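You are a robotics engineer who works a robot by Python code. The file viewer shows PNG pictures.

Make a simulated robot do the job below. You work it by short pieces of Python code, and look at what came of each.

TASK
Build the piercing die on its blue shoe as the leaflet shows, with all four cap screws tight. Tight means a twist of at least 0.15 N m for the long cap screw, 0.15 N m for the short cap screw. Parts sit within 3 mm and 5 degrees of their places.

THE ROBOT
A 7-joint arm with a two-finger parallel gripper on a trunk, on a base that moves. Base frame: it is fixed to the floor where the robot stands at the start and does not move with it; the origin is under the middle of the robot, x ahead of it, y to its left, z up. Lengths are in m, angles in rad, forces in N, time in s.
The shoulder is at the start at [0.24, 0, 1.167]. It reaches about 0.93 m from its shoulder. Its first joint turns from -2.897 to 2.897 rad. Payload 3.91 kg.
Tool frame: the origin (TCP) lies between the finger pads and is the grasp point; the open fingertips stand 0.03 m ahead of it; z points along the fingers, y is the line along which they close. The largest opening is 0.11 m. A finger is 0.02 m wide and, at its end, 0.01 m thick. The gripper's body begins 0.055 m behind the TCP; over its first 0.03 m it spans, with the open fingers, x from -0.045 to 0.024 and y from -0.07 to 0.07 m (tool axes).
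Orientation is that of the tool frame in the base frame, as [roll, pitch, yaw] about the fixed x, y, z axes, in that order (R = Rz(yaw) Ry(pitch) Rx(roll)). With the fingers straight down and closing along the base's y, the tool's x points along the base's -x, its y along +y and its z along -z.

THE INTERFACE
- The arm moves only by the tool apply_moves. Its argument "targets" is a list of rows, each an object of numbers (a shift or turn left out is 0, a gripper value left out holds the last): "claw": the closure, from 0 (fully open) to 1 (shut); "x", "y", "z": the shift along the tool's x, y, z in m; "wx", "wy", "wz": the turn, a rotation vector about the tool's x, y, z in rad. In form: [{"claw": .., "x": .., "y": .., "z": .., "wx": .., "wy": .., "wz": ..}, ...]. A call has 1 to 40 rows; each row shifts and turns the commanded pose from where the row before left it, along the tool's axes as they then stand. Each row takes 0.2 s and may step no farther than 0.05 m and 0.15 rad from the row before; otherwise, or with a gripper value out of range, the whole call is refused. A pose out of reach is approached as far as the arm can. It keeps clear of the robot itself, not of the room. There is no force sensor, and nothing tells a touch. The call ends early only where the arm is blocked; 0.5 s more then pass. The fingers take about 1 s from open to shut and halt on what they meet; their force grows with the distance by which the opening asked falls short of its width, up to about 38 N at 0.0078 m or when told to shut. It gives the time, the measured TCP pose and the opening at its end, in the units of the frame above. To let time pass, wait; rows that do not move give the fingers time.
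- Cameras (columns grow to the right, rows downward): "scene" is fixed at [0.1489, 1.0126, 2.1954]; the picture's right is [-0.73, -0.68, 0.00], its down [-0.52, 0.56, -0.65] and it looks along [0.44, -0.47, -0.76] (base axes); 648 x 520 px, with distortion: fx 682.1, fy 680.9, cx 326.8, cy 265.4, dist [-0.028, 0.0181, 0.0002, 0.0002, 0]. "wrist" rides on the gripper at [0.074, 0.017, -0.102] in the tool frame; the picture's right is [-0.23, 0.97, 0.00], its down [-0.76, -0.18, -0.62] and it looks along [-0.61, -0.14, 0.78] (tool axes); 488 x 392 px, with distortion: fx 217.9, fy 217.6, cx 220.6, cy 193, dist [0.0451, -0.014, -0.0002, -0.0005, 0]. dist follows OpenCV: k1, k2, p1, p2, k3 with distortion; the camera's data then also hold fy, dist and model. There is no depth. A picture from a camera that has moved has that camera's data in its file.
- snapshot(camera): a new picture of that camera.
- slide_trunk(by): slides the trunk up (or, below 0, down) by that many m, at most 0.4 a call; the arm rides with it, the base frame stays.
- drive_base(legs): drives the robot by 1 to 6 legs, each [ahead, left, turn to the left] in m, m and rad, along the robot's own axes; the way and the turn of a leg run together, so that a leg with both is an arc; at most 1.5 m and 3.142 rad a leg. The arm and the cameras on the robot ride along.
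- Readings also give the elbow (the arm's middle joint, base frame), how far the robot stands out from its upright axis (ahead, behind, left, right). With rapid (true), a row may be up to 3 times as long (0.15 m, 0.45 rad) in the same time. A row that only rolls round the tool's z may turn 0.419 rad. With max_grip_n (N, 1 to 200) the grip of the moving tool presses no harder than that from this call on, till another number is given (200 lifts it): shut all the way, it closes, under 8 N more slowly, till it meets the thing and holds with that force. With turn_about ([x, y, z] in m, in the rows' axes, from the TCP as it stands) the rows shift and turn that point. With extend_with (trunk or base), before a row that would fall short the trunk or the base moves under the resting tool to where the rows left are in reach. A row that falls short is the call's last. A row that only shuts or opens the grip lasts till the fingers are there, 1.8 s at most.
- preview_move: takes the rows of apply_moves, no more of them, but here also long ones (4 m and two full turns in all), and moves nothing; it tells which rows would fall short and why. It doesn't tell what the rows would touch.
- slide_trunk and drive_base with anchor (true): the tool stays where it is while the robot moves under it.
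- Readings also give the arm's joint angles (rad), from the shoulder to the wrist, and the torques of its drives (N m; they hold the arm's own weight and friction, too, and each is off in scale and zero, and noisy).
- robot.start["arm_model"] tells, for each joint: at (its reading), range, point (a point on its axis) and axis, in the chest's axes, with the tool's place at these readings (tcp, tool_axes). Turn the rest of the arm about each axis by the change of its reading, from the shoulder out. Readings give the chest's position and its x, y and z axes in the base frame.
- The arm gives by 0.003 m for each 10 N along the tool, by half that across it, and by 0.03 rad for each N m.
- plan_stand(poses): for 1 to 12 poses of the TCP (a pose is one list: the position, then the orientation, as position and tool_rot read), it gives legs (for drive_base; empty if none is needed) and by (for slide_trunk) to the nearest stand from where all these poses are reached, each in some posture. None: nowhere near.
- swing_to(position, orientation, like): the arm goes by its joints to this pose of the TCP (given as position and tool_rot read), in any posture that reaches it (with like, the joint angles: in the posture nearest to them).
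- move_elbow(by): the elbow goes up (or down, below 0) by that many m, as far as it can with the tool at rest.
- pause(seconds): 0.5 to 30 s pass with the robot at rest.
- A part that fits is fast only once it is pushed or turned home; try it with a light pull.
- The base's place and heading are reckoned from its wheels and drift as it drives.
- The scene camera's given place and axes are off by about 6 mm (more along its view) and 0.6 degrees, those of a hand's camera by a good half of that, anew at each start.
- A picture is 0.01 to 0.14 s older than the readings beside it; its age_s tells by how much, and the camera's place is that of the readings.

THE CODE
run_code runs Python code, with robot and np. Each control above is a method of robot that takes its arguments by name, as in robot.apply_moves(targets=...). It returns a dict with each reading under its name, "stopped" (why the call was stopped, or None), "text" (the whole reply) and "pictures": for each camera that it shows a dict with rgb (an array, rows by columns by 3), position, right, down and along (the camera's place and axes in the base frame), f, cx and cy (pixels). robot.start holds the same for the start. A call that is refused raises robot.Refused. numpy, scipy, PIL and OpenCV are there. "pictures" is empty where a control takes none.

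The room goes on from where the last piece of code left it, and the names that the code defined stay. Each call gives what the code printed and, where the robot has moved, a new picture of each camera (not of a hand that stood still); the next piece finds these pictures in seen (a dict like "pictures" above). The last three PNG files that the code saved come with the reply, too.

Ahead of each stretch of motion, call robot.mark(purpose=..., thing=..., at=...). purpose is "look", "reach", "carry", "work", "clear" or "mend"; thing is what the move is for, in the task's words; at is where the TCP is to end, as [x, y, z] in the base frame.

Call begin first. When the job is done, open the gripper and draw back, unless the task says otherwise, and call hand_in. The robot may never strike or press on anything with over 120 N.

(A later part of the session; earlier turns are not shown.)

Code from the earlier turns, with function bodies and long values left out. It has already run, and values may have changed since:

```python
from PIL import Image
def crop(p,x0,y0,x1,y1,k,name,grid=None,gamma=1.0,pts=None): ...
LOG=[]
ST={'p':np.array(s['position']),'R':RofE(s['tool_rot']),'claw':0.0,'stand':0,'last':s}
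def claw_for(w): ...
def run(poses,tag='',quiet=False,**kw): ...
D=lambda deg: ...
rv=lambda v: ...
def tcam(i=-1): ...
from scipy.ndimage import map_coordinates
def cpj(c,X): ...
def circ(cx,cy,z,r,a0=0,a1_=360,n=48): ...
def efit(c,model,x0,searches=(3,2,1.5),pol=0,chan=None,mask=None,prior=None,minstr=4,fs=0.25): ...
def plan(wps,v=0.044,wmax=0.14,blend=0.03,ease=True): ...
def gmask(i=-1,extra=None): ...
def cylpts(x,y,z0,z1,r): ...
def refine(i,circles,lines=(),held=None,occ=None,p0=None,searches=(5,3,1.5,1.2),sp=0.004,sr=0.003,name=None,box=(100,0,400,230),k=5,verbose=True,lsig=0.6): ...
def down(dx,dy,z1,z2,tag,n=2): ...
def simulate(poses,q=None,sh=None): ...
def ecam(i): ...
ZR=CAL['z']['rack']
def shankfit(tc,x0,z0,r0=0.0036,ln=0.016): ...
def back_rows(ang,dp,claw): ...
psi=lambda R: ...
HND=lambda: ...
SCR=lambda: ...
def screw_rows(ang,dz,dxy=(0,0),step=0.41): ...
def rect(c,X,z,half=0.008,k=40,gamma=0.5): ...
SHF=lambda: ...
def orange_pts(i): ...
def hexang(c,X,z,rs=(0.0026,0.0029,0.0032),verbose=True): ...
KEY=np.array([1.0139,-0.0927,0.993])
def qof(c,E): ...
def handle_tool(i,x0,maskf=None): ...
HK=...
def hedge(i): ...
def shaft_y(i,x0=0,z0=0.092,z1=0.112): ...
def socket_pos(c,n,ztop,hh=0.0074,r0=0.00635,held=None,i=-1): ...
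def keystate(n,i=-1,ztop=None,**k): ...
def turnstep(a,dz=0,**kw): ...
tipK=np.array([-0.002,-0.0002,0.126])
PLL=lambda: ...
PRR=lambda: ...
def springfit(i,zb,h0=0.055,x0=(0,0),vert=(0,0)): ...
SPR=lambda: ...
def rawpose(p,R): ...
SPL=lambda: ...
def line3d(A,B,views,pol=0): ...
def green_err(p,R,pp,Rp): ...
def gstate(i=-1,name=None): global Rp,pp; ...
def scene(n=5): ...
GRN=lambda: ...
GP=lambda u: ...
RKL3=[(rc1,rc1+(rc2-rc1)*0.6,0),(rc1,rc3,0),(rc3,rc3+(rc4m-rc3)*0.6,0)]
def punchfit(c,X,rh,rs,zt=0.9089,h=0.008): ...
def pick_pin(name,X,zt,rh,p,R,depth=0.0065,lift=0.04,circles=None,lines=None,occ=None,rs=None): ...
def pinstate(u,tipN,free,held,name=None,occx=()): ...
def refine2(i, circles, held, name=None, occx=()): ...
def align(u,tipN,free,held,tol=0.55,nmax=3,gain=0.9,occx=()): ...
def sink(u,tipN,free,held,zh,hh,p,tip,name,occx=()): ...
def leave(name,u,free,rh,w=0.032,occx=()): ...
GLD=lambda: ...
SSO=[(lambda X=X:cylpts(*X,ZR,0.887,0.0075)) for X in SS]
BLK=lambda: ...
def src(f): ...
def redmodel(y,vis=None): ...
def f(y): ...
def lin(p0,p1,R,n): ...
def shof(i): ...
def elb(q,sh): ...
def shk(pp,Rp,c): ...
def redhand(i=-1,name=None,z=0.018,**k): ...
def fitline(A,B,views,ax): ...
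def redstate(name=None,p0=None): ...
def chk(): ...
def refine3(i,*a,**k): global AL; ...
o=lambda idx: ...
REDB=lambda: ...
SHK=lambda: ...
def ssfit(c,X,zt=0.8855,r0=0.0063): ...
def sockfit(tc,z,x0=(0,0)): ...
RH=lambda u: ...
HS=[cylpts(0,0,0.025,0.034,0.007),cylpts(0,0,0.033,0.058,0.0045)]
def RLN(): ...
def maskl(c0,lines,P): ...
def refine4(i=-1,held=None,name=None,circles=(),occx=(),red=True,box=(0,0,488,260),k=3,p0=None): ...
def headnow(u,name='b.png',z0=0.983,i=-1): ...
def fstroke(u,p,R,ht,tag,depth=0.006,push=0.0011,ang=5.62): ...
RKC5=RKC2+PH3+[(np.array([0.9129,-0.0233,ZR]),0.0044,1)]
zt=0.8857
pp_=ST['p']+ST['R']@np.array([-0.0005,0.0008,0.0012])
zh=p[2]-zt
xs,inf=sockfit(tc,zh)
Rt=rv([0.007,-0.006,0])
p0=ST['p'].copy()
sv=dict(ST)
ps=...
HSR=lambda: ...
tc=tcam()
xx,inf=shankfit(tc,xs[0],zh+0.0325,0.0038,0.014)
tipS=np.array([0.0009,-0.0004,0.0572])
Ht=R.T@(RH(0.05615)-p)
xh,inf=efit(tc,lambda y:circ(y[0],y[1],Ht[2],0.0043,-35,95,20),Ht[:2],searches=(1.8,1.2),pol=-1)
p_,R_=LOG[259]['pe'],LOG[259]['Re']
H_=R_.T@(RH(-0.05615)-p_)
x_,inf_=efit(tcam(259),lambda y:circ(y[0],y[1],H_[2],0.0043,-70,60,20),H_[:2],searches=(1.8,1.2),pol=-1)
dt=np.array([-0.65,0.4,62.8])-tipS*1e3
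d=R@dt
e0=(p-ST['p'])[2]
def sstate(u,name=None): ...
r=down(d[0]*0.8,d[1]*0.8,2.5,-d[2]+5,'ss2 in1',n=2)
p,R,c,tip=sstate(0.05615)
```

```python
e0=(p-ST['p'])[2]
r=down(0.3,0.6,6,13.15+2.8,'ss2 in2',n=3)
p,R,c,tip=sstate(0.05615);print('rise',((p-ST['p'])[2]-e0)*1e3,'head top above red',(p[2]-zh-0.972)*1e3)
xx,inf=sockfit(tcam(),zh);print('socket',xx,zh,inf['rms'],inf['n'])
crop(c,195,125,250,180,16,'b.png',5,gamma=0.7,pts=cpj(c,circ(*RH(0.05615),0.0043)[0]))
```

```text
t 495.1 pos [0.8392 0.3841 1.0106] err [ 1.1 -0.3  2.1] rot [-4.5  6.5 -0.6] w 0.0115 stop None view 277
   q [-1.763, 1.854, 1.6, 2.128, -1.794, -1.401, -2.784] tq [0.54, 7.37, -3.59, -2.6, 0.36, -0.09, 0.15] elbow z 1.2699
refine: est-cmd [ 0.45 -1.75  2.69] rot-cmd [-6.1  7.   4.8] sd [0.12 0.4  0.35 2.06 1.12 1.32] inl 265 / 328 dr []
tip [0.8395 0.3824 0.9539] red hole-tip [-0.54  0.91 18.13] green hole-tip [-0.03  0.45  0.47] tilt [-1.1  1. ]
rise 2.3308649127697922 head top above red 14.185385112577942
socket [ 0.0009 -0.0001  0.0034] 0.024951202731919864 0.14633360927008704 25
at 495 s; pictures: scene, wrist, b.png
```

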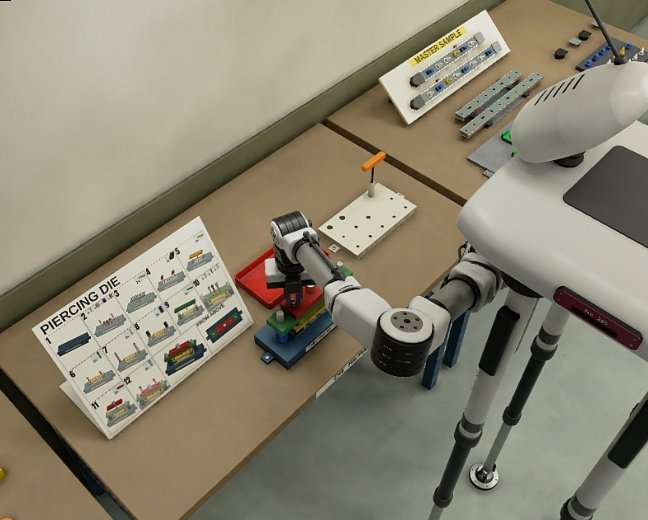

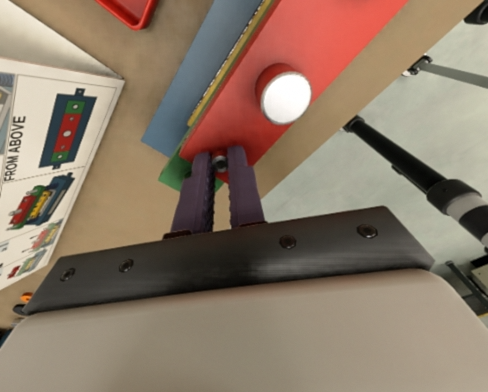

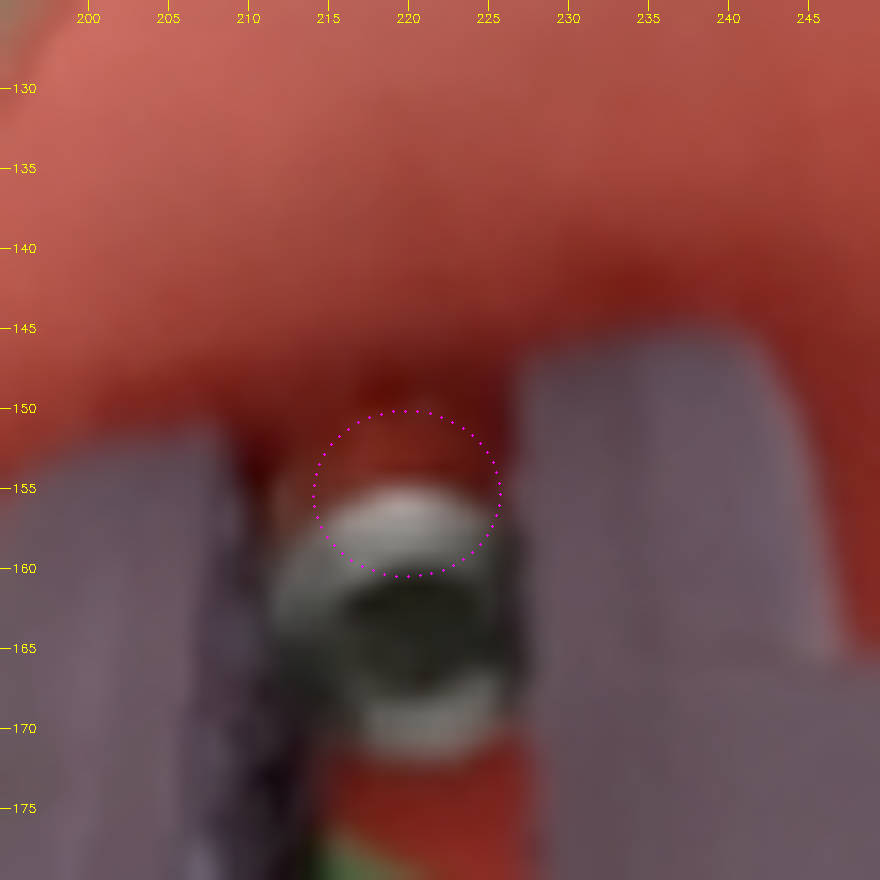

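```python
robot.mark(purpose="work",thing="short cap screw",at=[0.839,0.383,1.01])
_r4=refine4
def headnow(u,name='b.png',z0=0.983,i=-1):
    p,R,c=refine4(i,None,None,occx=[lambda:cylpts(*GP(u)[:2],0.972,0.988,0.0075),lambda:cylpts(*GP(-u)[:2],0.972,0.981,0.0075)])
    X=GP(u)
    xx,inf=efit(c,lambda y:circ(X[0]+y[0],X[1]+y[1],y[2],y[3],n=36),[0,0,z0,0.0034],searches=(2.5,2,1.5),pol=1,prior=lambda y:[y[0]/0.0002,y[1]/0.0002,(y[3]-0.0034)*1e3])
    print('socket: dx,dy,top above red,r',((xx-[0,0,0.972,0])*1e3).round(2),'rms %.2f'%inf['rms'],inf['n'],'| head in tool',(R.T@(np.r_[X[:2],xx[2]]-p)*1e3).round(2))
    uv=cpj(c,[np.r_[X[:2],xx[2]]])[0].round().astype(int)
    if name: crop(c,uv[0]-28,uv[1]-32,uv[0]+28,uv[1]+22,16,name,5,gamma=0.7,pts=np.vstack([inf['uv'],cpj(c,circ(X[0],X[1],xx[2]-0.008,0.00635)[0])]))
    return p,R,c,xx[2]
r=run(screw_rows(5.62,0.0003,(0,0.0002)),'ss2 stroke1')
p,R,c,h2=headnow(0.05615,None,z0=0.985);print('rise',((p-ST['p'])[2]-e0)*1e3,'head top by TCP',(p[2]-zh-0.972)*1e3)
r=run(back_rows(5.62,[0,0,0.0012],claw_for(0.021)),'ss2 back1')
p,R,c,ht=headnow(0.05615,z0=0.9848)
```

```text
t 498.6 pos [0.8384 0.3847 1.0099] err [0.3 0.1 1.7] rot [-9.7  4.1  4.2] w 0.0115 stop None view 278
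   q [-1.751, 1.574, 1.449, 2.128, -1.641, -1.67, 2.798] tq [-0.89, 8.98, -5.21, -3.17, 1.44, -0.12, 0.23] elbow z 1.1755
refine: est-cmd [ 0.25 -0.88  0.44] rot-cmd [-16.    6.4   6. ] sd [0.12 0.22 0.15 1.49 1.33 0.86] inl 363 / 391 dr []
socket: dx,dy,top above red,r [ 1.76  0.   14.54  3.71] rms 0.24 25 | head in tool [ 1.08  0.61 22.05]
rise 0.08331757339496981 head top by TCP 11.637837773203152
t 502.5 pos [0.8391 0.386  1.0102] err [1.  1.4 0.8] rot [-3.3  9.4  0.4] w 0.0208 stop None view 279
   q [-1.763, 1.868, 1.604, 2.126, -1.806, -1.393, -2.779] tq [-1.15, 8.6, -5.69, -2.85, 0.03, -0.17, 0.28] elbow z 1.2733
refine: est-cmd [ 0.57 -1.19  1.02] rot-cmd [-5.6  9.8  1.5] sd [0.12 0.36 0.35 1.97 1.13 1.27] inl 282 / 320 dr []
socket: dx,dy,top above red,r [-0.25 -0.01 11.87  3.41] rms 0.24 31 | head in tool [ 1.01 -0.11 26.5 ]
at 502 s; pictures: scene, wrist, b.png
```

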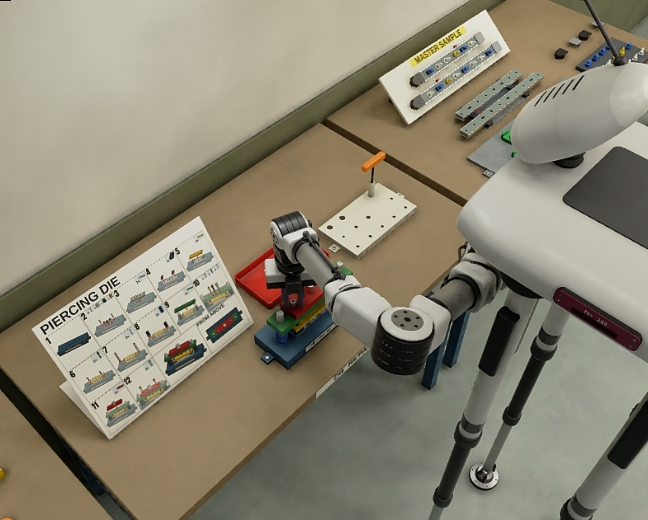

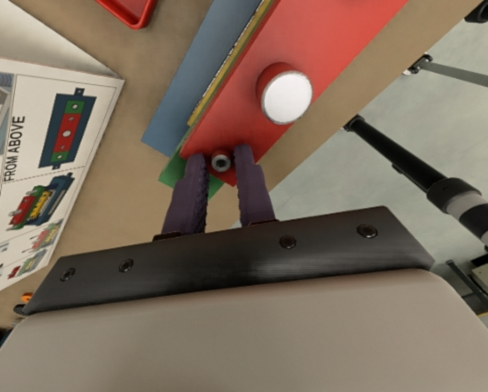

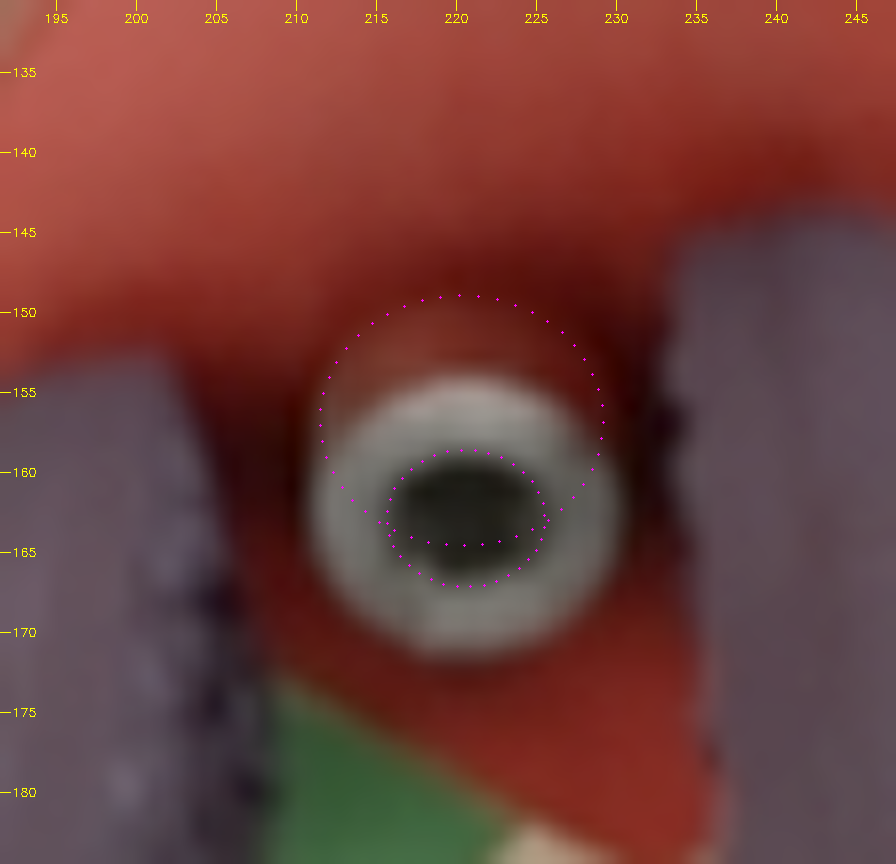

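```python
ht=0.9843
for k in (2,3):
    r=fstroke(0.05615,p,R,ht,'ss2 stroke%d'%k)
    p,R,c,h2=headnow(0.05615,None,z0=ht-0.0011)
    r=run(back_rows(5.62,[0,0,0.0002],claw_for(0.021)),'ss2 back%d'%k)
    p,R,c,hm=headnow(0.05615,z0=ht-0.0011);ht=(hm+ht-0.0011)/2
```

```text
t 506.1 pos [0.8379 0.3849 1.0086] err [-0.8  0.7  1.4] rot [-10.5   9.1  -2.8] w 0.012 stop None view 280
   q [-1.751, 1.578, 1.456, 2.126, -1.642, -1.669, 2.803] tq [0.05, 9.23, -5.42, -2.38, 1.03, 0.19, 0.21] elbow z 1.1739
refine: est-cmd [-0.65 -0.55 -0.22] rot-cmd [-15.6   9.1   2.1] sd [0.12 0.22 0.14 1.5  1.35 0.88] inl 348 / 384 dr []
socket: dx,dy,top above red,r [ 0.    0.28 10.46  3.62] rms 0.21 28 | head in tool [ 1.47  0.51 24.5 ]
t 510.2 pos [0.8399 0.3861 1.007 ] err [ 1.2  1.9 -0.4] rot [-2.7 10.2  4.4] w 0.021 stop None view 281
   q [-1.759, 1.862, 1.607, 2.124, -1.799, -1.395, -2.786] tq [0.4, 8.25, -4.9, -2.69, 0.23, -0.11, 0.28] elbow z 1.2686
refine: est-cmd [ 0.68 -0.9   0.95] rot-cmd [-6.2 12.   5.5] sd [0.12 0.37 0.35 2.01 1.13 1.29] inl 273 / 313 dr []
socket: dx,dy,top above red,r [-0.12 -0.01 10.94  3.54] rms 0.18 36 | head in tool [ 0.43  0.22 25.39]
t 514.3 pos [0.8396 0.3845 1.0075] err [0.8 0.6 1.2] rot [-13.4   9.3  -7.8] w 0.0114 stop None view 282
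   q [-1.751, 1.58, 1.459, 2.126, -1.642, -1.662, 2.805] tq [-1.37, 9.51, -5.83, -3.14, 1.48, -0.07, 0.28] elbow z 1.1776
refine: est-cmd [-0.3  -0.12 -0.31] rot-cmd [-15.5   8.2   2.4] sd [0.12 0.21 0.14 1.43 1.37 0.88] inl 361 / 379 dr []
socket: dx,dy,top above red,r [0.   0.01 9.08 3.97] rms 0.26 18 | head in tool [ 0.95  0.65 24.9 ]
t 518.3 pos [0.8388 0.3874 1.0086] err [-0.1  3.5  2.1] rot [-4.   8.7  6.4] w 0.0213 stop None view 283
   q [-1.761, 1.855, 1.609, 2.128, -1.792, -1.395, -2.789] tq [0.23, 8.22, -5.22, -2.19, -0.03, -0.07, 0.26] elbow z 1.2695
refine: est-cmd [ 0.33 -0.88  1.08] rot-cmd [-6.1  8.9  4.4] sd [0.12 0.37 0.35 1.99 1.14 1.3 ] inl 266 / 308 dr []
socket: dx,dy,top above red,r [-0.3  -0.01  9.66  3.39] rms 0.17 36 | head in tool [ 0.34 -0.09 25.9 ]
at 518 s; pictures: scene, wrist, b.png
```

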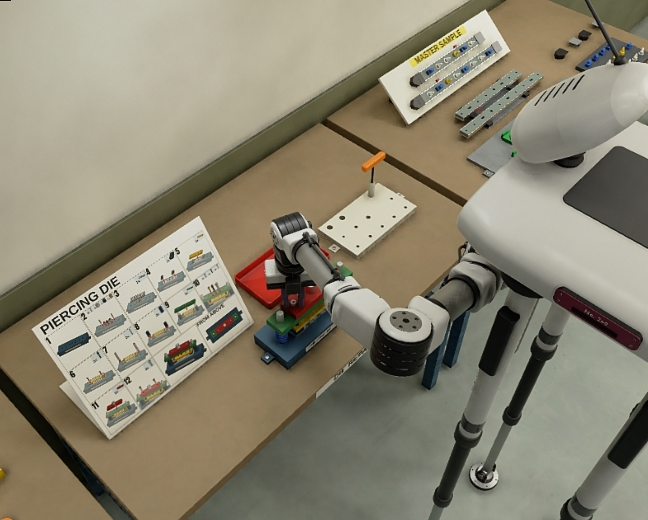

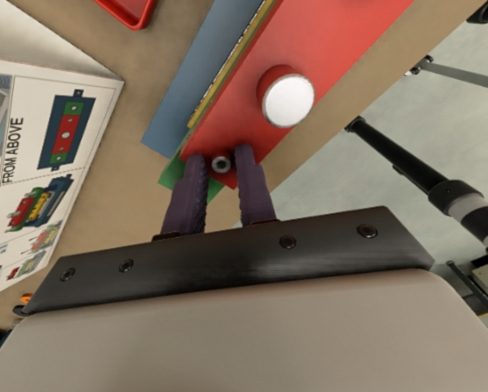

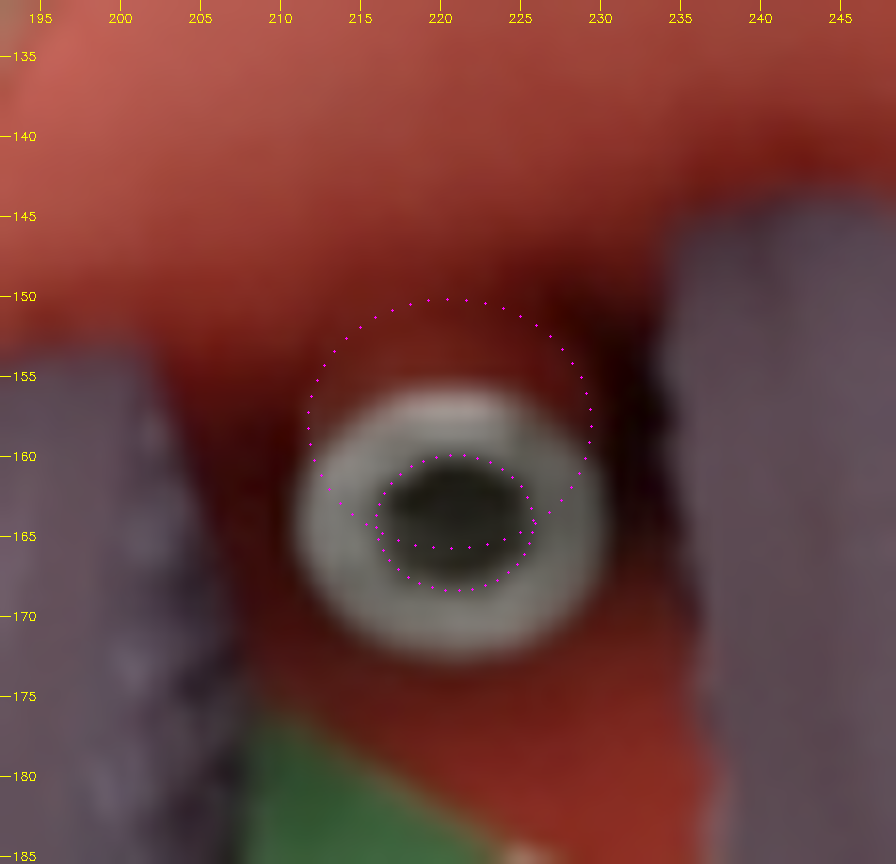

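```python
r=fstroke(0.05615,p,R,ht,'ss2 stroke4')
p,R,c,h2=headnow(0.05615,None,z0=ht-0.0011)
r=run(back_rows(4.5,[0,0,0.0002],claw_for(0.021)),'ss2 back4')
p,R,c,hm=headnow(0.05615,None,z0=ht-0.0011);ht=(hm+ht-0.0011)/2
r=fstroke(0.05615,p,R,ht,'ss2 stroke5',push=0.0007,ang=4.2)
p,R,c,h2=headnow(0.05615,z0=ht-0.0008)
```

```text
t 522.5 pos [0.8389 0.3841 1.0052] err [-0.1  0.3  0.6] rot [-5.4  7.  -2.8] w 0.0117 stop None view 284
   q [-1.752, 1.58, 1.464, 2.131, -1.635, -1.656, 2.8] tq [0.36, 9.06, -5.8, -2.41, 0.82, 0.01, 0.22] elbow z 1.1787
refine: est-cmd [-0.52 -0.15 -0.34] rot-cmd [-11.    6.3  -1.6] sd [0.12 0.22 0.14 1.53 1.35 0.89] inl 344 / 375 dr []
socket: dx,dy,top above red,r [0.   0.8  8.66 3.62] rms 0.16 35 | head in tool [ 0.9   0.62 23.63]
t 525.8 pos [0.8392 0.3855 1.0047] err [ 0.1  1.7 -0.1] rot [-2.8 10.7  6.4] w 0.0205 stop None view 285
   q [-1.758, 1.772, 1.566, 2.126, -1.742, -1.477, -1.688] tq [-0.04, 8.75, -5.31, -1.98, 0.19, -0.15, 0.23] elbow z 1.2407
refine: est-cmd [-0.21 -0.03 -0.2 ] rot-cmd [-3.7 11.8 -1.1] sd [0.12 0.33 0.2  1.89 0.73 0.88] inl 372 / 395 dr []
socket: dx,dy,top above red,r [-0.07  0.01  8.41  3.36] rms 0.19 29 | head in tool [ 0.75 -0.91 24.22]
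t 528.7 pos [0.84   0.3855 1.0057] err [0.4 2.4 0.4] rot [-5.6  3.3  0.2] w 0.012 stop None view 286
   q [-1.749, 1.587, 1.464, 2.129, -1.637, -1.651, 2.496] tq [0.35, 9.12, -5.34, -0.59, 0.4, -0.26, 0.27] elbow z 1.1797
refine: est-cmd [0.68 0.36 0.03] rot-cmd [-9.1  3.4  1. ] sd [0.13 0.18 0.18 1.28 1.31 0.81] inl 428 / 468 dr []
socket: dx,dy,top above red,r [-0.    0.05  8.3   3.4 ] rms 0.17 28 | head in tool [-1.    0.28 25.02]
at 529 s; pictures: scene, wrist, b.png
```

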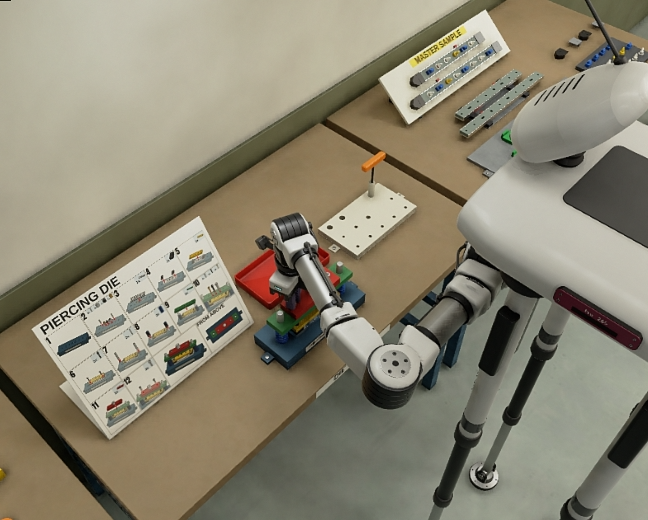

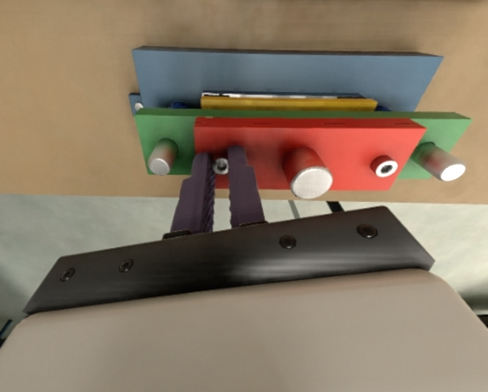

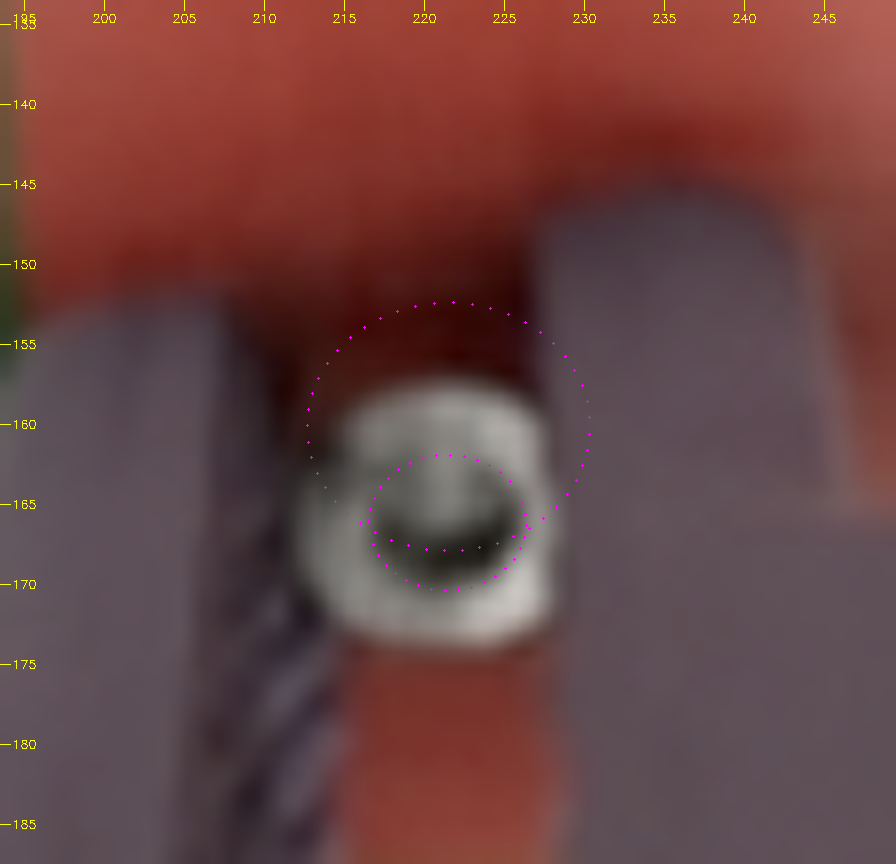

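```python
robot.mark(purpose="clear",thing="short cap screw",at=[0.839,0.383,1.04])
p0=ST['p'].copy()
r=run([(p0,ST['R'],claw_for(0.04)),(p0+[0,0,0.001],ST['R'],None),(p0+[0,0,0.008],ST['R'],None),(p0+[0,0,0.034],ST['R'],None)],'ss2 left')
p,R,c,hL=headnow(0.05615,None,z0=0.9802)
ims=[]
for i,u in ((-1,0.05615),(286,0.05615),(-1,-0.05615),(286,-0.05615),(285,-0.05615),(284,-0.05615)):
    ci=ecam(i);X=GP(u)
    xx,inf=efit(ci,lambda y:circ(X[0]+y[0],X[1]+y[1],0.9802,y[2],n=36),[0,0,0.0034],searches=(2.5,2,1.5),pol=1,prior=lambda y:[(y[2]-0.0034)*1e3])
    Xc=X+[xx[0],xx[1],0];print(i,u,(xx*1e3).round(2),inf['n'],[(float(a),[float(v) for v in b]) for a,b in hexang(ci,Xc,0.9802)])
    ims.append(rect(ci,Xc,0.9802,k=30,gamma=0.8))
Image.fromarray(np.vstack([np.hstack(ims[:3]),np.hstack(ims[3:])])).save('a.png')
```

```text
t 530.6 pos [0.8406 0.3846 1.04  ] err [1.  1.5 0.7] rot [-3.7  3.8 -0.8] w 0.0398 stop None view 287
   q [-1.744, 1.62, 1.389, 2.112, -1.702, -1.7, 2.498] tq [0.95, 8.69, -4.93, -2.07, 0.25, -0.07, 0.24] elbow z 1.1933
refine: est-cmd [ 1.1   0.69 -0.03] rot-cmd [-6.8  4.6 -3. ] sd [0.17 0.18 0.19 1.22 1.36 0.85] inl 515 / 561 dr []
socket: dx,dy,top above red,r [-0.    0.22  6.99  3.74] rms 0.18 36 | head in tool [-1.53  0.55 60.27]
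-1 0.05615 [0.57 0.26 3.71] 36 [(1.8, [0.7, 1.3, 1.6]), (2.5, [2.0, 1.9, 2.0]), (3.1, [2.4, 2.0, 2.1])]
286 0.05615 [-0.04  0.09  3.41] 28 [(40.0, [3.7, 2.8, 2.0]), (38.6, [2.7, 2.8, 1.9]), (39.3, [2.0, 2.3, 1.6])]
-1 -0.05615 [0.09 0.1  3.41] 36 [(31.9, [2.5, 1.7, 0.2]), (34.7, [2.7, 1.3, 0.3]), (42.2, [2.2, 0.7, 0.6])]
286 -0.05615 [-0.28 -0.11  3.44] 35 [(34.5, [2.5, 2.3, 0.6]), (35.4, [1.9, 2.3, 0.6]), (37.2, [1.1, 2.0, 0.5])]
285 -0.05615 [0.  0.  3.4] 0 [(0.0, [0.0, 0.0, 0.0]), (0.0, [0.0, 0.0, 0.0]), (0.0, [0.0, 0.0, 0.0])]
284 -0.05615 [-0.06  0.35  3.54] 32 [(43.4, [3.3, 3.3, 1.0]), (41.8, [2.5, 3.7, 1.3]), (40.4, [1.6, 3.2, 1.2])]
at 531 s; pictures: scene, wrist, a.png
```

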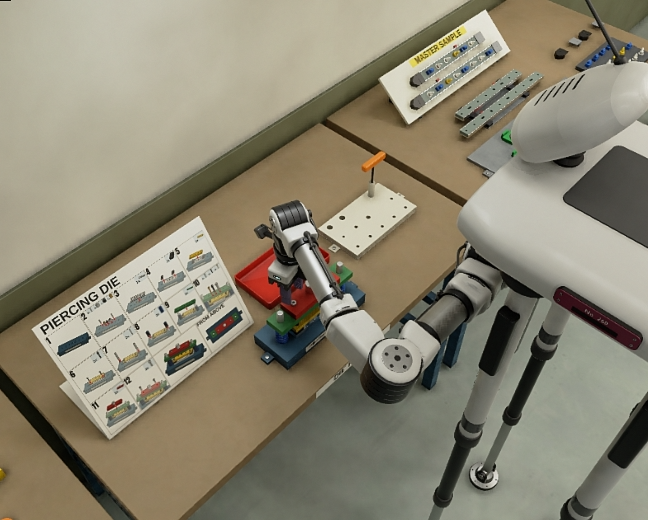

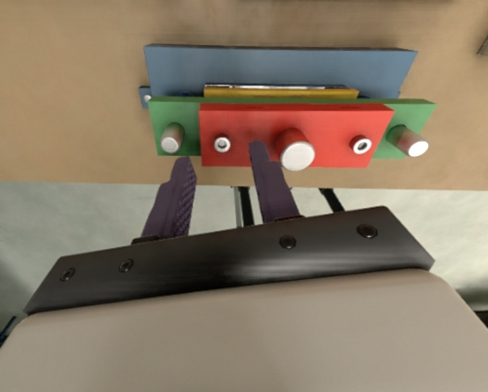

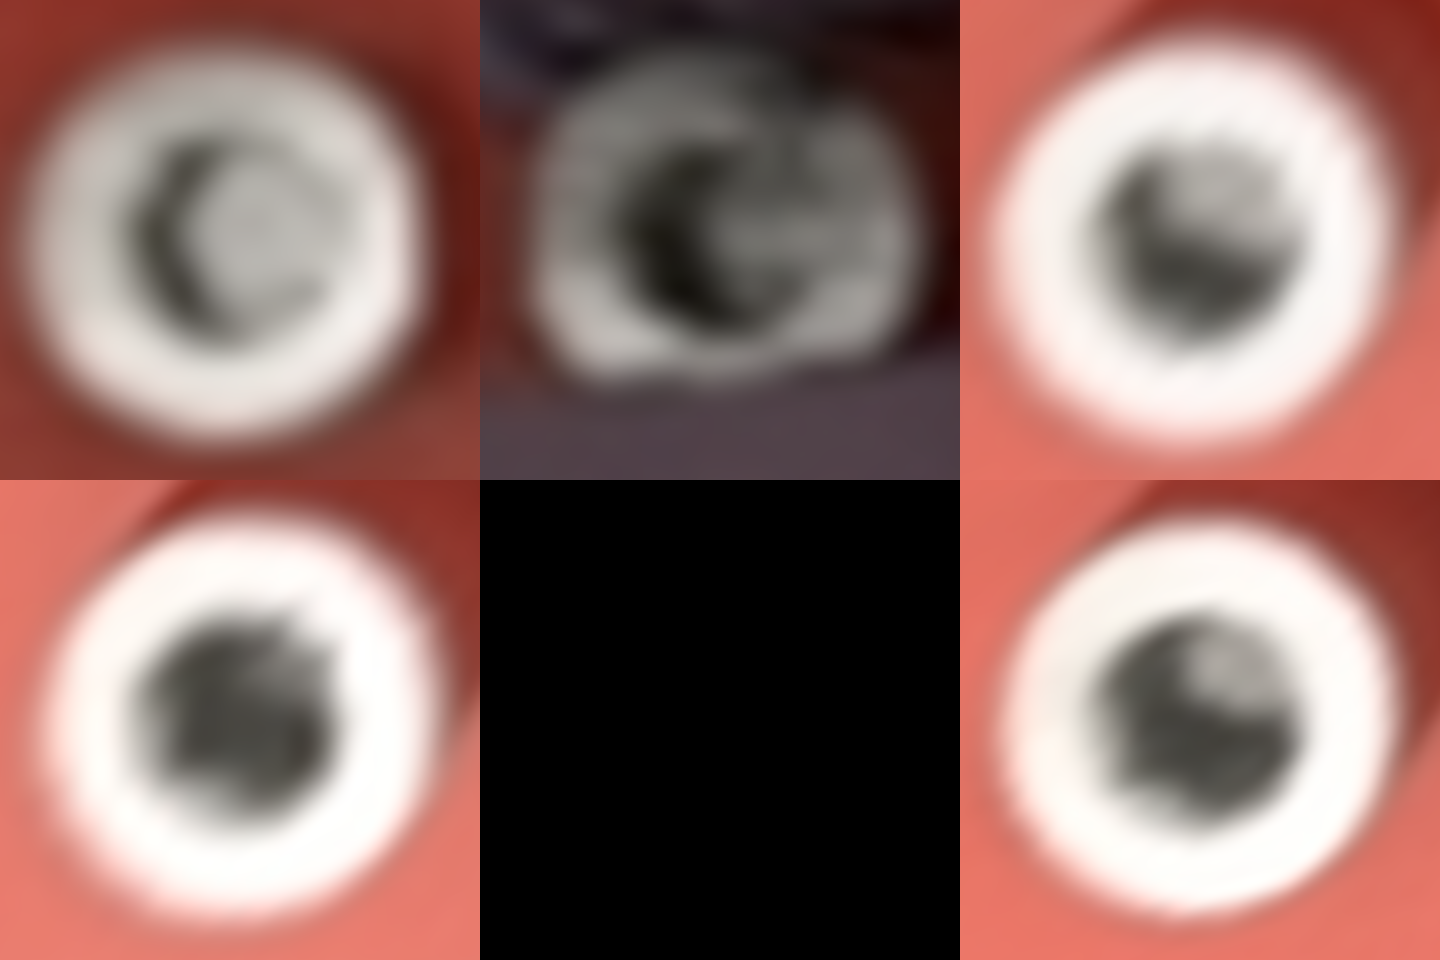

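```python
def hexz(i,u,z):
    ci=ecam(i);X=GP(u)
    xx,inf=efit(ci,lambda y:circ(X[0]+y[0],X[1]+y[1],z,y[2],n=36),[0,0,0.0034],searches=(2.5,2,1.5),pol=1,prior=lambda y:[(y[2]-0.0034)*2e3])
    t=np.radians(np.arange(0,360,3));im=ci['rgb'].astype(float).mean(2);H=0
    for r_ in (0.0028,0.0032,0.0036):
        uv=cpj(ci,np.c_[X[0]+xx[0]+r_*np.cos(t),X[1]+xx[1]+r_*np.sin(t),np.full(len(t),z)]);v=np.log(map_coordinates(im,[uv[:,1],uv[:,0]],order=3)+12)
        H+=(-(v-v.mean())*np.exp(6j*t)).mean()
    return H
for u,seq in ((-0.05615,[(263,0.9846,5.62*3+4.6),(265,0.9835,5.62*2+4.6),(267,0.9823,5.62+4.6),(269,0.9812,4.6),(270,0.9802,0),(271,0.9802,0),(278,0.9802,0),(280,0.9802,0),(282,0.9802,0),(284,0.9802,0),(286,0.9802,0),(287,0.9802,0)]),
              (0.05615,[(279,0.9842,5.62*3+4.2),(281,0.983,5.62*2+4.2),(283,0.9818,5.62+4.2),(285,0.9807,4.2),(286,0.98,0),(287,0.98,0)])):
    tot=0
    for i,z,rem in seq:
        H=hexz(i,u,z)*np.exp(-6j*rem);tot+=H;print(u,i,round(np.degrees(np.angle(H))/6%60,1),round(abs(H)*100,1))
    print('=>',np.degrees(np.angle(tot))/6%60,abs(tot)*100)
```

```text
-0.05615 263 3.4 4.1
-0.05615 265 28.5 6.5
-0.05615 267 9.1 15.9
-0.05615 269 7.0 8.0
-0.05615 270 21.8 1.4
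-0.05615 271 36.2 4.6
-0.05615 278 42.8 7.9
-0.05615 280 45.1 6.1
-0.05615 282 44.0 3.3
-0.05615 284 40.8 8.1
-0.05615 286 36.4 5.3
-0.05615 287 39.8 1.6
=> 42.60710126825643 10.10762995425444
0.05615 279 57.5 7.4
0.05615 281 41.9 4.1
0.05615 283 53.0 9.2
0.05615 285 51.8 2.0
0.05615 286 40.4 6.4
0.05615 287 3.3 5.2
=> 52.08995501784245 23.59925223714991
at 531 s; pictures: none, as the robot has not moved
```

```python
robot.mark(purpose="reach",thing="hex key",at=[1.014,-0.093,0.978])
Rt=rv([0.002,-0.006,0])
ps=plan([(np.array([0.885,0.32,1.052]),Rt@D(30),None),(np.array([0.995,-0.04,1.05]),Rt@D(86),None),(np.array([1.0152,-0.0905,1.04]),Rt@D(90.6),None)])
simulate(ps);print(len(ps))
r=run(ps,'key hover 2')
RKC6=RKC5+[(np.array([0.9133,-0.0735,ZR]),0.0044,1)]
p,R,c=refine(-1,RKC6,RKL3,occ=[HND,SHF],p0=LOG[-1]['p']+[-0.002,-0.002,0.0005],name='a.png',box=(0,0,488,260),k=3)
hk=handle_tool(-1,np.r_[R.T@(KEY-p),0]);print('world',p+R@hk[:3],np.degrees(hk[3]),psi(R))
```

```text
sim q [-0.42  1.82  1.61  1.65 -1.81 -1.51  0.34] elbow [0.858 0.235 1.257] min clear [0.277 0.258 0.234 0.214 0.173 0.125] err 0.0
13
t 533.7 pos [ 1.0187 -0.0884  1.042 ] err [3.5 2.1 2. ] rot [-5.   9.6 -0. ] w 0.0398 stop None view 288
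   q [-0.421, 1.836, 1.623, 1.637, -1.836, -1.504, 0.361] tq [-0.75, 10.44, -5.74, -2.17, 0.18, -0.18, 0.22] elbow z 1.2607
refine: est-cmd [1.12 1.1  1.47] rot-cmd [-1.3  9.   3.3] sd [0.48 0.55 0.34 2.59 2.7  1.3 ] inl 189 / 189 dr [-0.    0.   -0.33 -0.2  -0.    0.    0.    0.   -0.1  -0.14]
handle in tool [-0.003  -0.0026  0.0489  0.0013] med 0.66 329
world [ 1.0136 -0.0924  0.9925] 0.07344991106988327 90.78589967838792
at 534 s; pictures: scene, wrist, a.png
```

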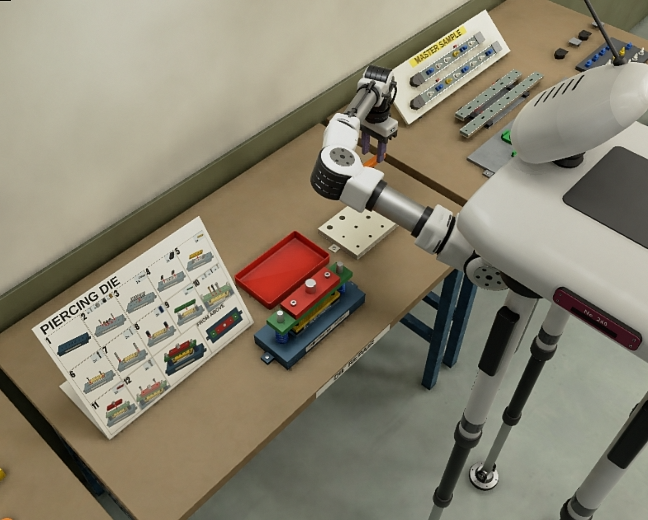

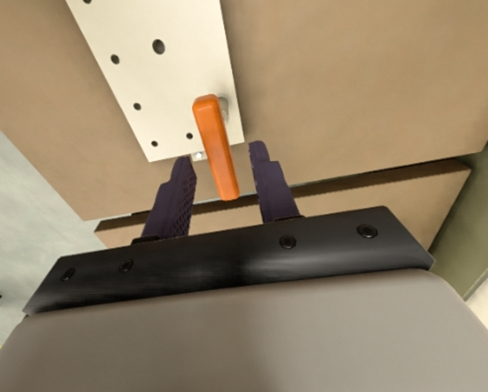

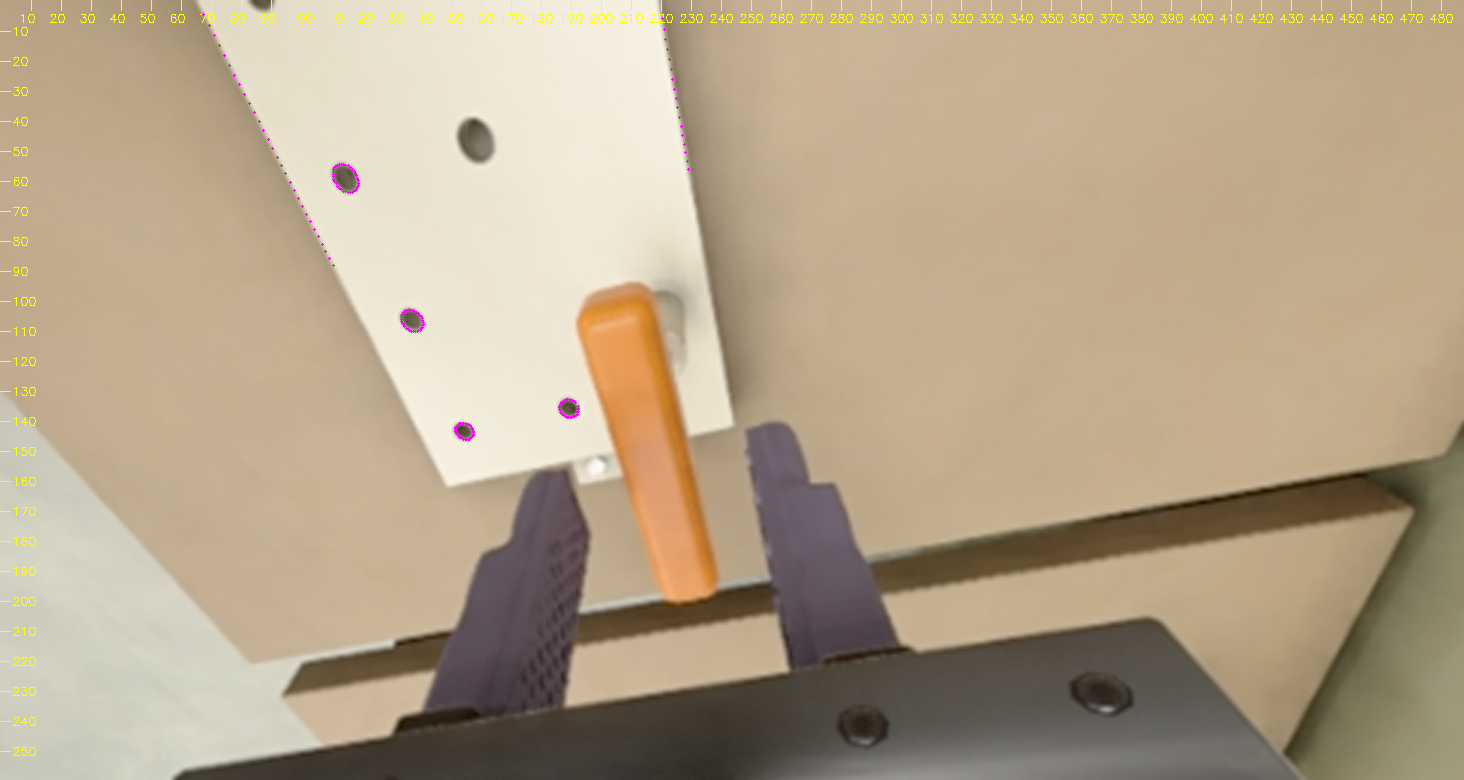

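```python
d=(np.array([1.0138,-0.0925,0.9776])-p)*1e3;print(d)
r=down(d[0],d[1],25,-d[2],'key grasp 2',n=2)
p,R,c=refine(-1,RKC6,RKL3,occ=[HND,SHF],p0=LOG[-1]['p']+[-0.002,-0.001,0])
print('handle pred in tool',R.T@(KEY-p)*1e3,'tilt',R[:2,2]*1e3)
hk=handle_tool(-1,np.r_[R.T@(KEY-p),0],gmask(-1))
print('as before');handle_tool(124,np.r_[0,0,-0.0155,0],gmask(124))
```

```text
[ -2.524   -3.1004 -63.8713]
t 534.9 pos [ 1.0133 -0.0912  0.9773] err [0.6 2.4 1.2] rot [-7.   7.5 -0. ] w 0.0398 stop None view 289
   q [-0.414, 1.751, 1.705, 1.674, -1.742, -1.419, 0.328] tq [-0.79, 10.94, -5.74, -2.15, 0.18, -0.15, 0.18] elbow z 1.227
refine: est-cmd [0.27 0.75 1.  ] rot-cmd [-2.7  7.2  3.3] sd [0.34 0.38 0.35 2.33 2.93 1.48] inl 150 / 150 dr [-0.    0.   -0.23 -0.   -0.   -0.   -0.   -0.   -0.   -0.08]
handle pred in tool [  0.1287   0.9325 -15.8747] tilt [-1.2352 -0.7256]
handle in tool [ 0.0003  0.0012 -0.016  -0.0074] med 0.15 174
as before
handle in tool [ 0.0001  0.0005 -0.0155 -0.0104] med 0.29 123
at 535 s; pictures: scene, wrist
```

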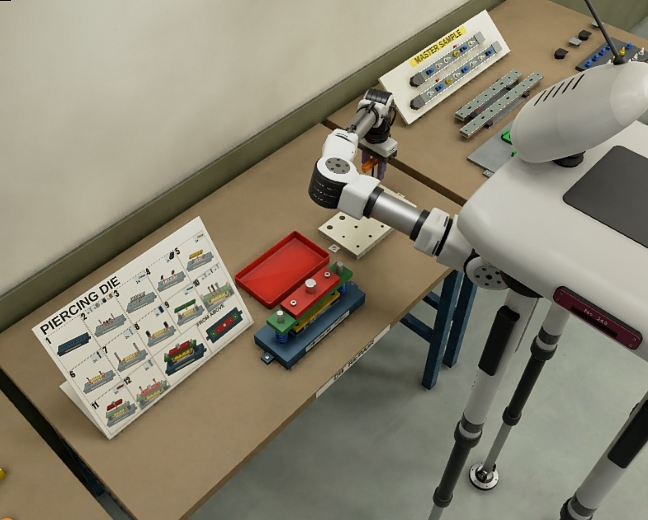

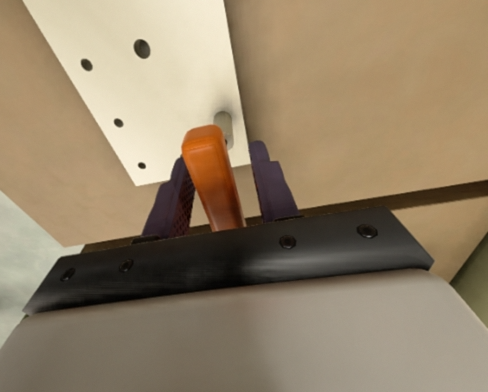

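```python
pp_=ST['p']+ST['R']@np.array([0,0.0008,0])
r=run([(pp_,ST['R'],1.0),(pp_,ST['R'],None)],'key closed 2')
assert 0.0155<r['gripper_width']<0.0195
p,R,c=refine(-1,RKC6,RKL3,occ=[HND,SHF],p0=LOG[-1]['p']+[-0.000,-0.001,0]);hk=handle_tool(-1,np.r_[0,0,-0.0155,0],gmask(-1))
KEYPOSE2=(p.copy(),R.copy(),ST['p'].copy(),ST['R'].copy());tipK0=R.T@(np.array([1.0138,-0.0923,p[2]-0.126])-p);print('tip in tool at pick',tipK0)
robot.mark(purpose="carry",thing="hex key",at=[0.841,0.271,1.102])
Rt=rv([0.006,-0.006,0]);p0=ST['p'].copy()
ps=[(p0+[0,0,z_],ST['R'],None) for z_ in (0.01,0.035,0.065)]
sv=dict(ST);ST['p']=ps[-1][0].copy()
ps+=plan([(p0+[0,0,0.095],None,None),(np.array([0.90,0.16,1.125]),Rt@D(205),None),(np.array([0.8412,0.2712,1.125]),Rt@D(248),None),(np.array([0.8412,0.2712,1.112]),Rt@D(251),None)],blend=0.015,wmax=0.145)
ST['p']=sv['p'];simulate(ps);print(len(ps))
r=run(ps,'key over R')
```

```text
t 535.8 pos [ 1.0154 -0.0919  0.9775] err [1.9 1.7 1.4] rot [-7.   7.5 -0. ] w 0.0171 stop None view 290
   q [-0.41, 1.751, 1.705, 1.67, -1.742, -1.419, 0.328] tq [-0.57, 11.19, -5.6, -2.28, 0.16, -0.17, 0.24] elbow z 1.2301
refine: est-cmd [0.23 0.15 1.36] rot-cmd [-3.3  7.4  4.1] sd [0.34 0.38 0.35 2.32 2.93 1.48] inl 150 / 150 dr [-0.   -0.   -0.26  0.   -0.   -0.   -0.   -0.   -0.01 -0.08]
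handle in tool [ 0.0011  0.0004 -0.0162 -0.0032] med 0.3 129
tip in tool at pick [0.0013 0.0003 0.126 ]
sim q [-1.71  2.16  1.38  2.24 -2.15 -1.35 -1.76] elbow [0.516 0.421 1.377] min clear [0.267 0.252 0.277 0.298 0.219 0.293] err 0.0
24
t 541.1 pos [0.8403 0.2734 1.1125] err [-0.9  2.2  0.5] rot [-5.8  6.5  4.7] w 0.0171 stop None view 291
   q [-1.639, 1.902, 1.272, 2.227, -2.012, -1.593, -1.885] tq [0.37, 7.55, -4.9, -4.77, -0.02, -0.19, 0.28] elbow z 1.2971
at 541 s; pictures: scene, wrist
```

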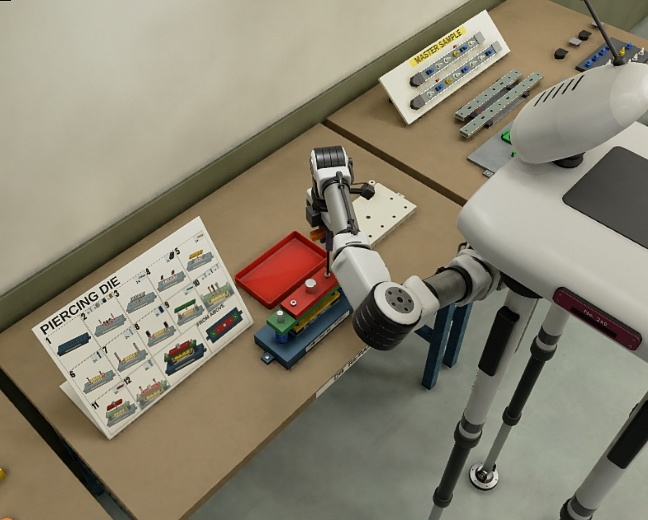

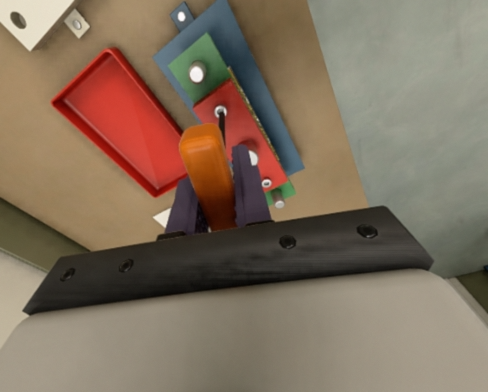

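```python
HH=[lambda:cylpts(*GP(-0.05615)[:2],0.972,0.981,0.0075),lambda:cylpts(*GP(0.05615)[:2],0.972,0.981,0.0075)]
def kstate(u,name=None,zoom='b.png',ztop=0.980):
    p,R,c=refine4(-1,HK,name,occx=HH);X=GP(u);tc=tcam()
    a=np.degrees(np.arctan2(c['position'][1]-X[1],c['position'][0]-X[0]))
    xx,inf=efit(c,lambda y:circ(y[0],y[1],ztop,y[2],a-130,a+130,30),[X[0],X[1],0.0062],searches=(2.5,1.5),pol=-1,chan=(0,1,1),prior=lambda y:[(y[2]-0.0062)*2e3])
    Hw=np.r_[xx[:2],ztop];tip=p+R@tipK
    print('head seen-nominal',((xx[:2]-X[:2])*1e3).round(2),'r %.2f'%(xx[2]*1e3),inf['n'],'| head in tool',(R.T@(Hw-p)*1e3).round(2),'head-tip world',((Hw-tip)*1e3).round(2),'psi %.1f'%psi(R),'tilt',(R[:2,2]*1e3).round(1))
    if zoom: crop(c,207,98,237,130,28,zoom,5,gamma=0.8,pts=np.vstack([inf['uv'],cpj(tc,circ(*tipK,0.0031,-90,90,13)[0])]))
    return p,R,c,Hw,tip
tipK=np.array([0.0008,0.0,0.126])
p,R,c,Hw,tip=kstate(-0.05615,'a.png');tc=tcam()
print(shaft_y(-1,0.001));xx,inf=shankfit(tc,0.001,0.126,0.003,0.02);print('tip fit',xx,inf['rms'],inf['n'])
hk=handle_tool(-1,np.r_[0,0,-0.0155,0],gmask(-1))
```

```text
refine: est-cmd [-0.14  0.2   0.27] rot-cmd [-3.2 10.   2.4] sd [0.23 0.25 0.28 1.33 1.06 1.13] inl 633 / 705 dr []
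head seen-nominal [ 0.15 -0.07] r 6.28 28 | head in tool [  1.    -0.92 132.27] head-tip world [ 0.78 -0.47 -6.27] psi 251.1 tilt [-4.   2.8]
(array([0.0006, 0.0028]), 0.04359509489950411, 24)
tip fit [0.0006 0.1255 0.0029 0.0023] 0.12463284450249996 37
handle in tool [ 0.0078 -0.0006 -0.0088  0.0001] med 33.76 344
at 541 s; pictures: a.png, b.png
```

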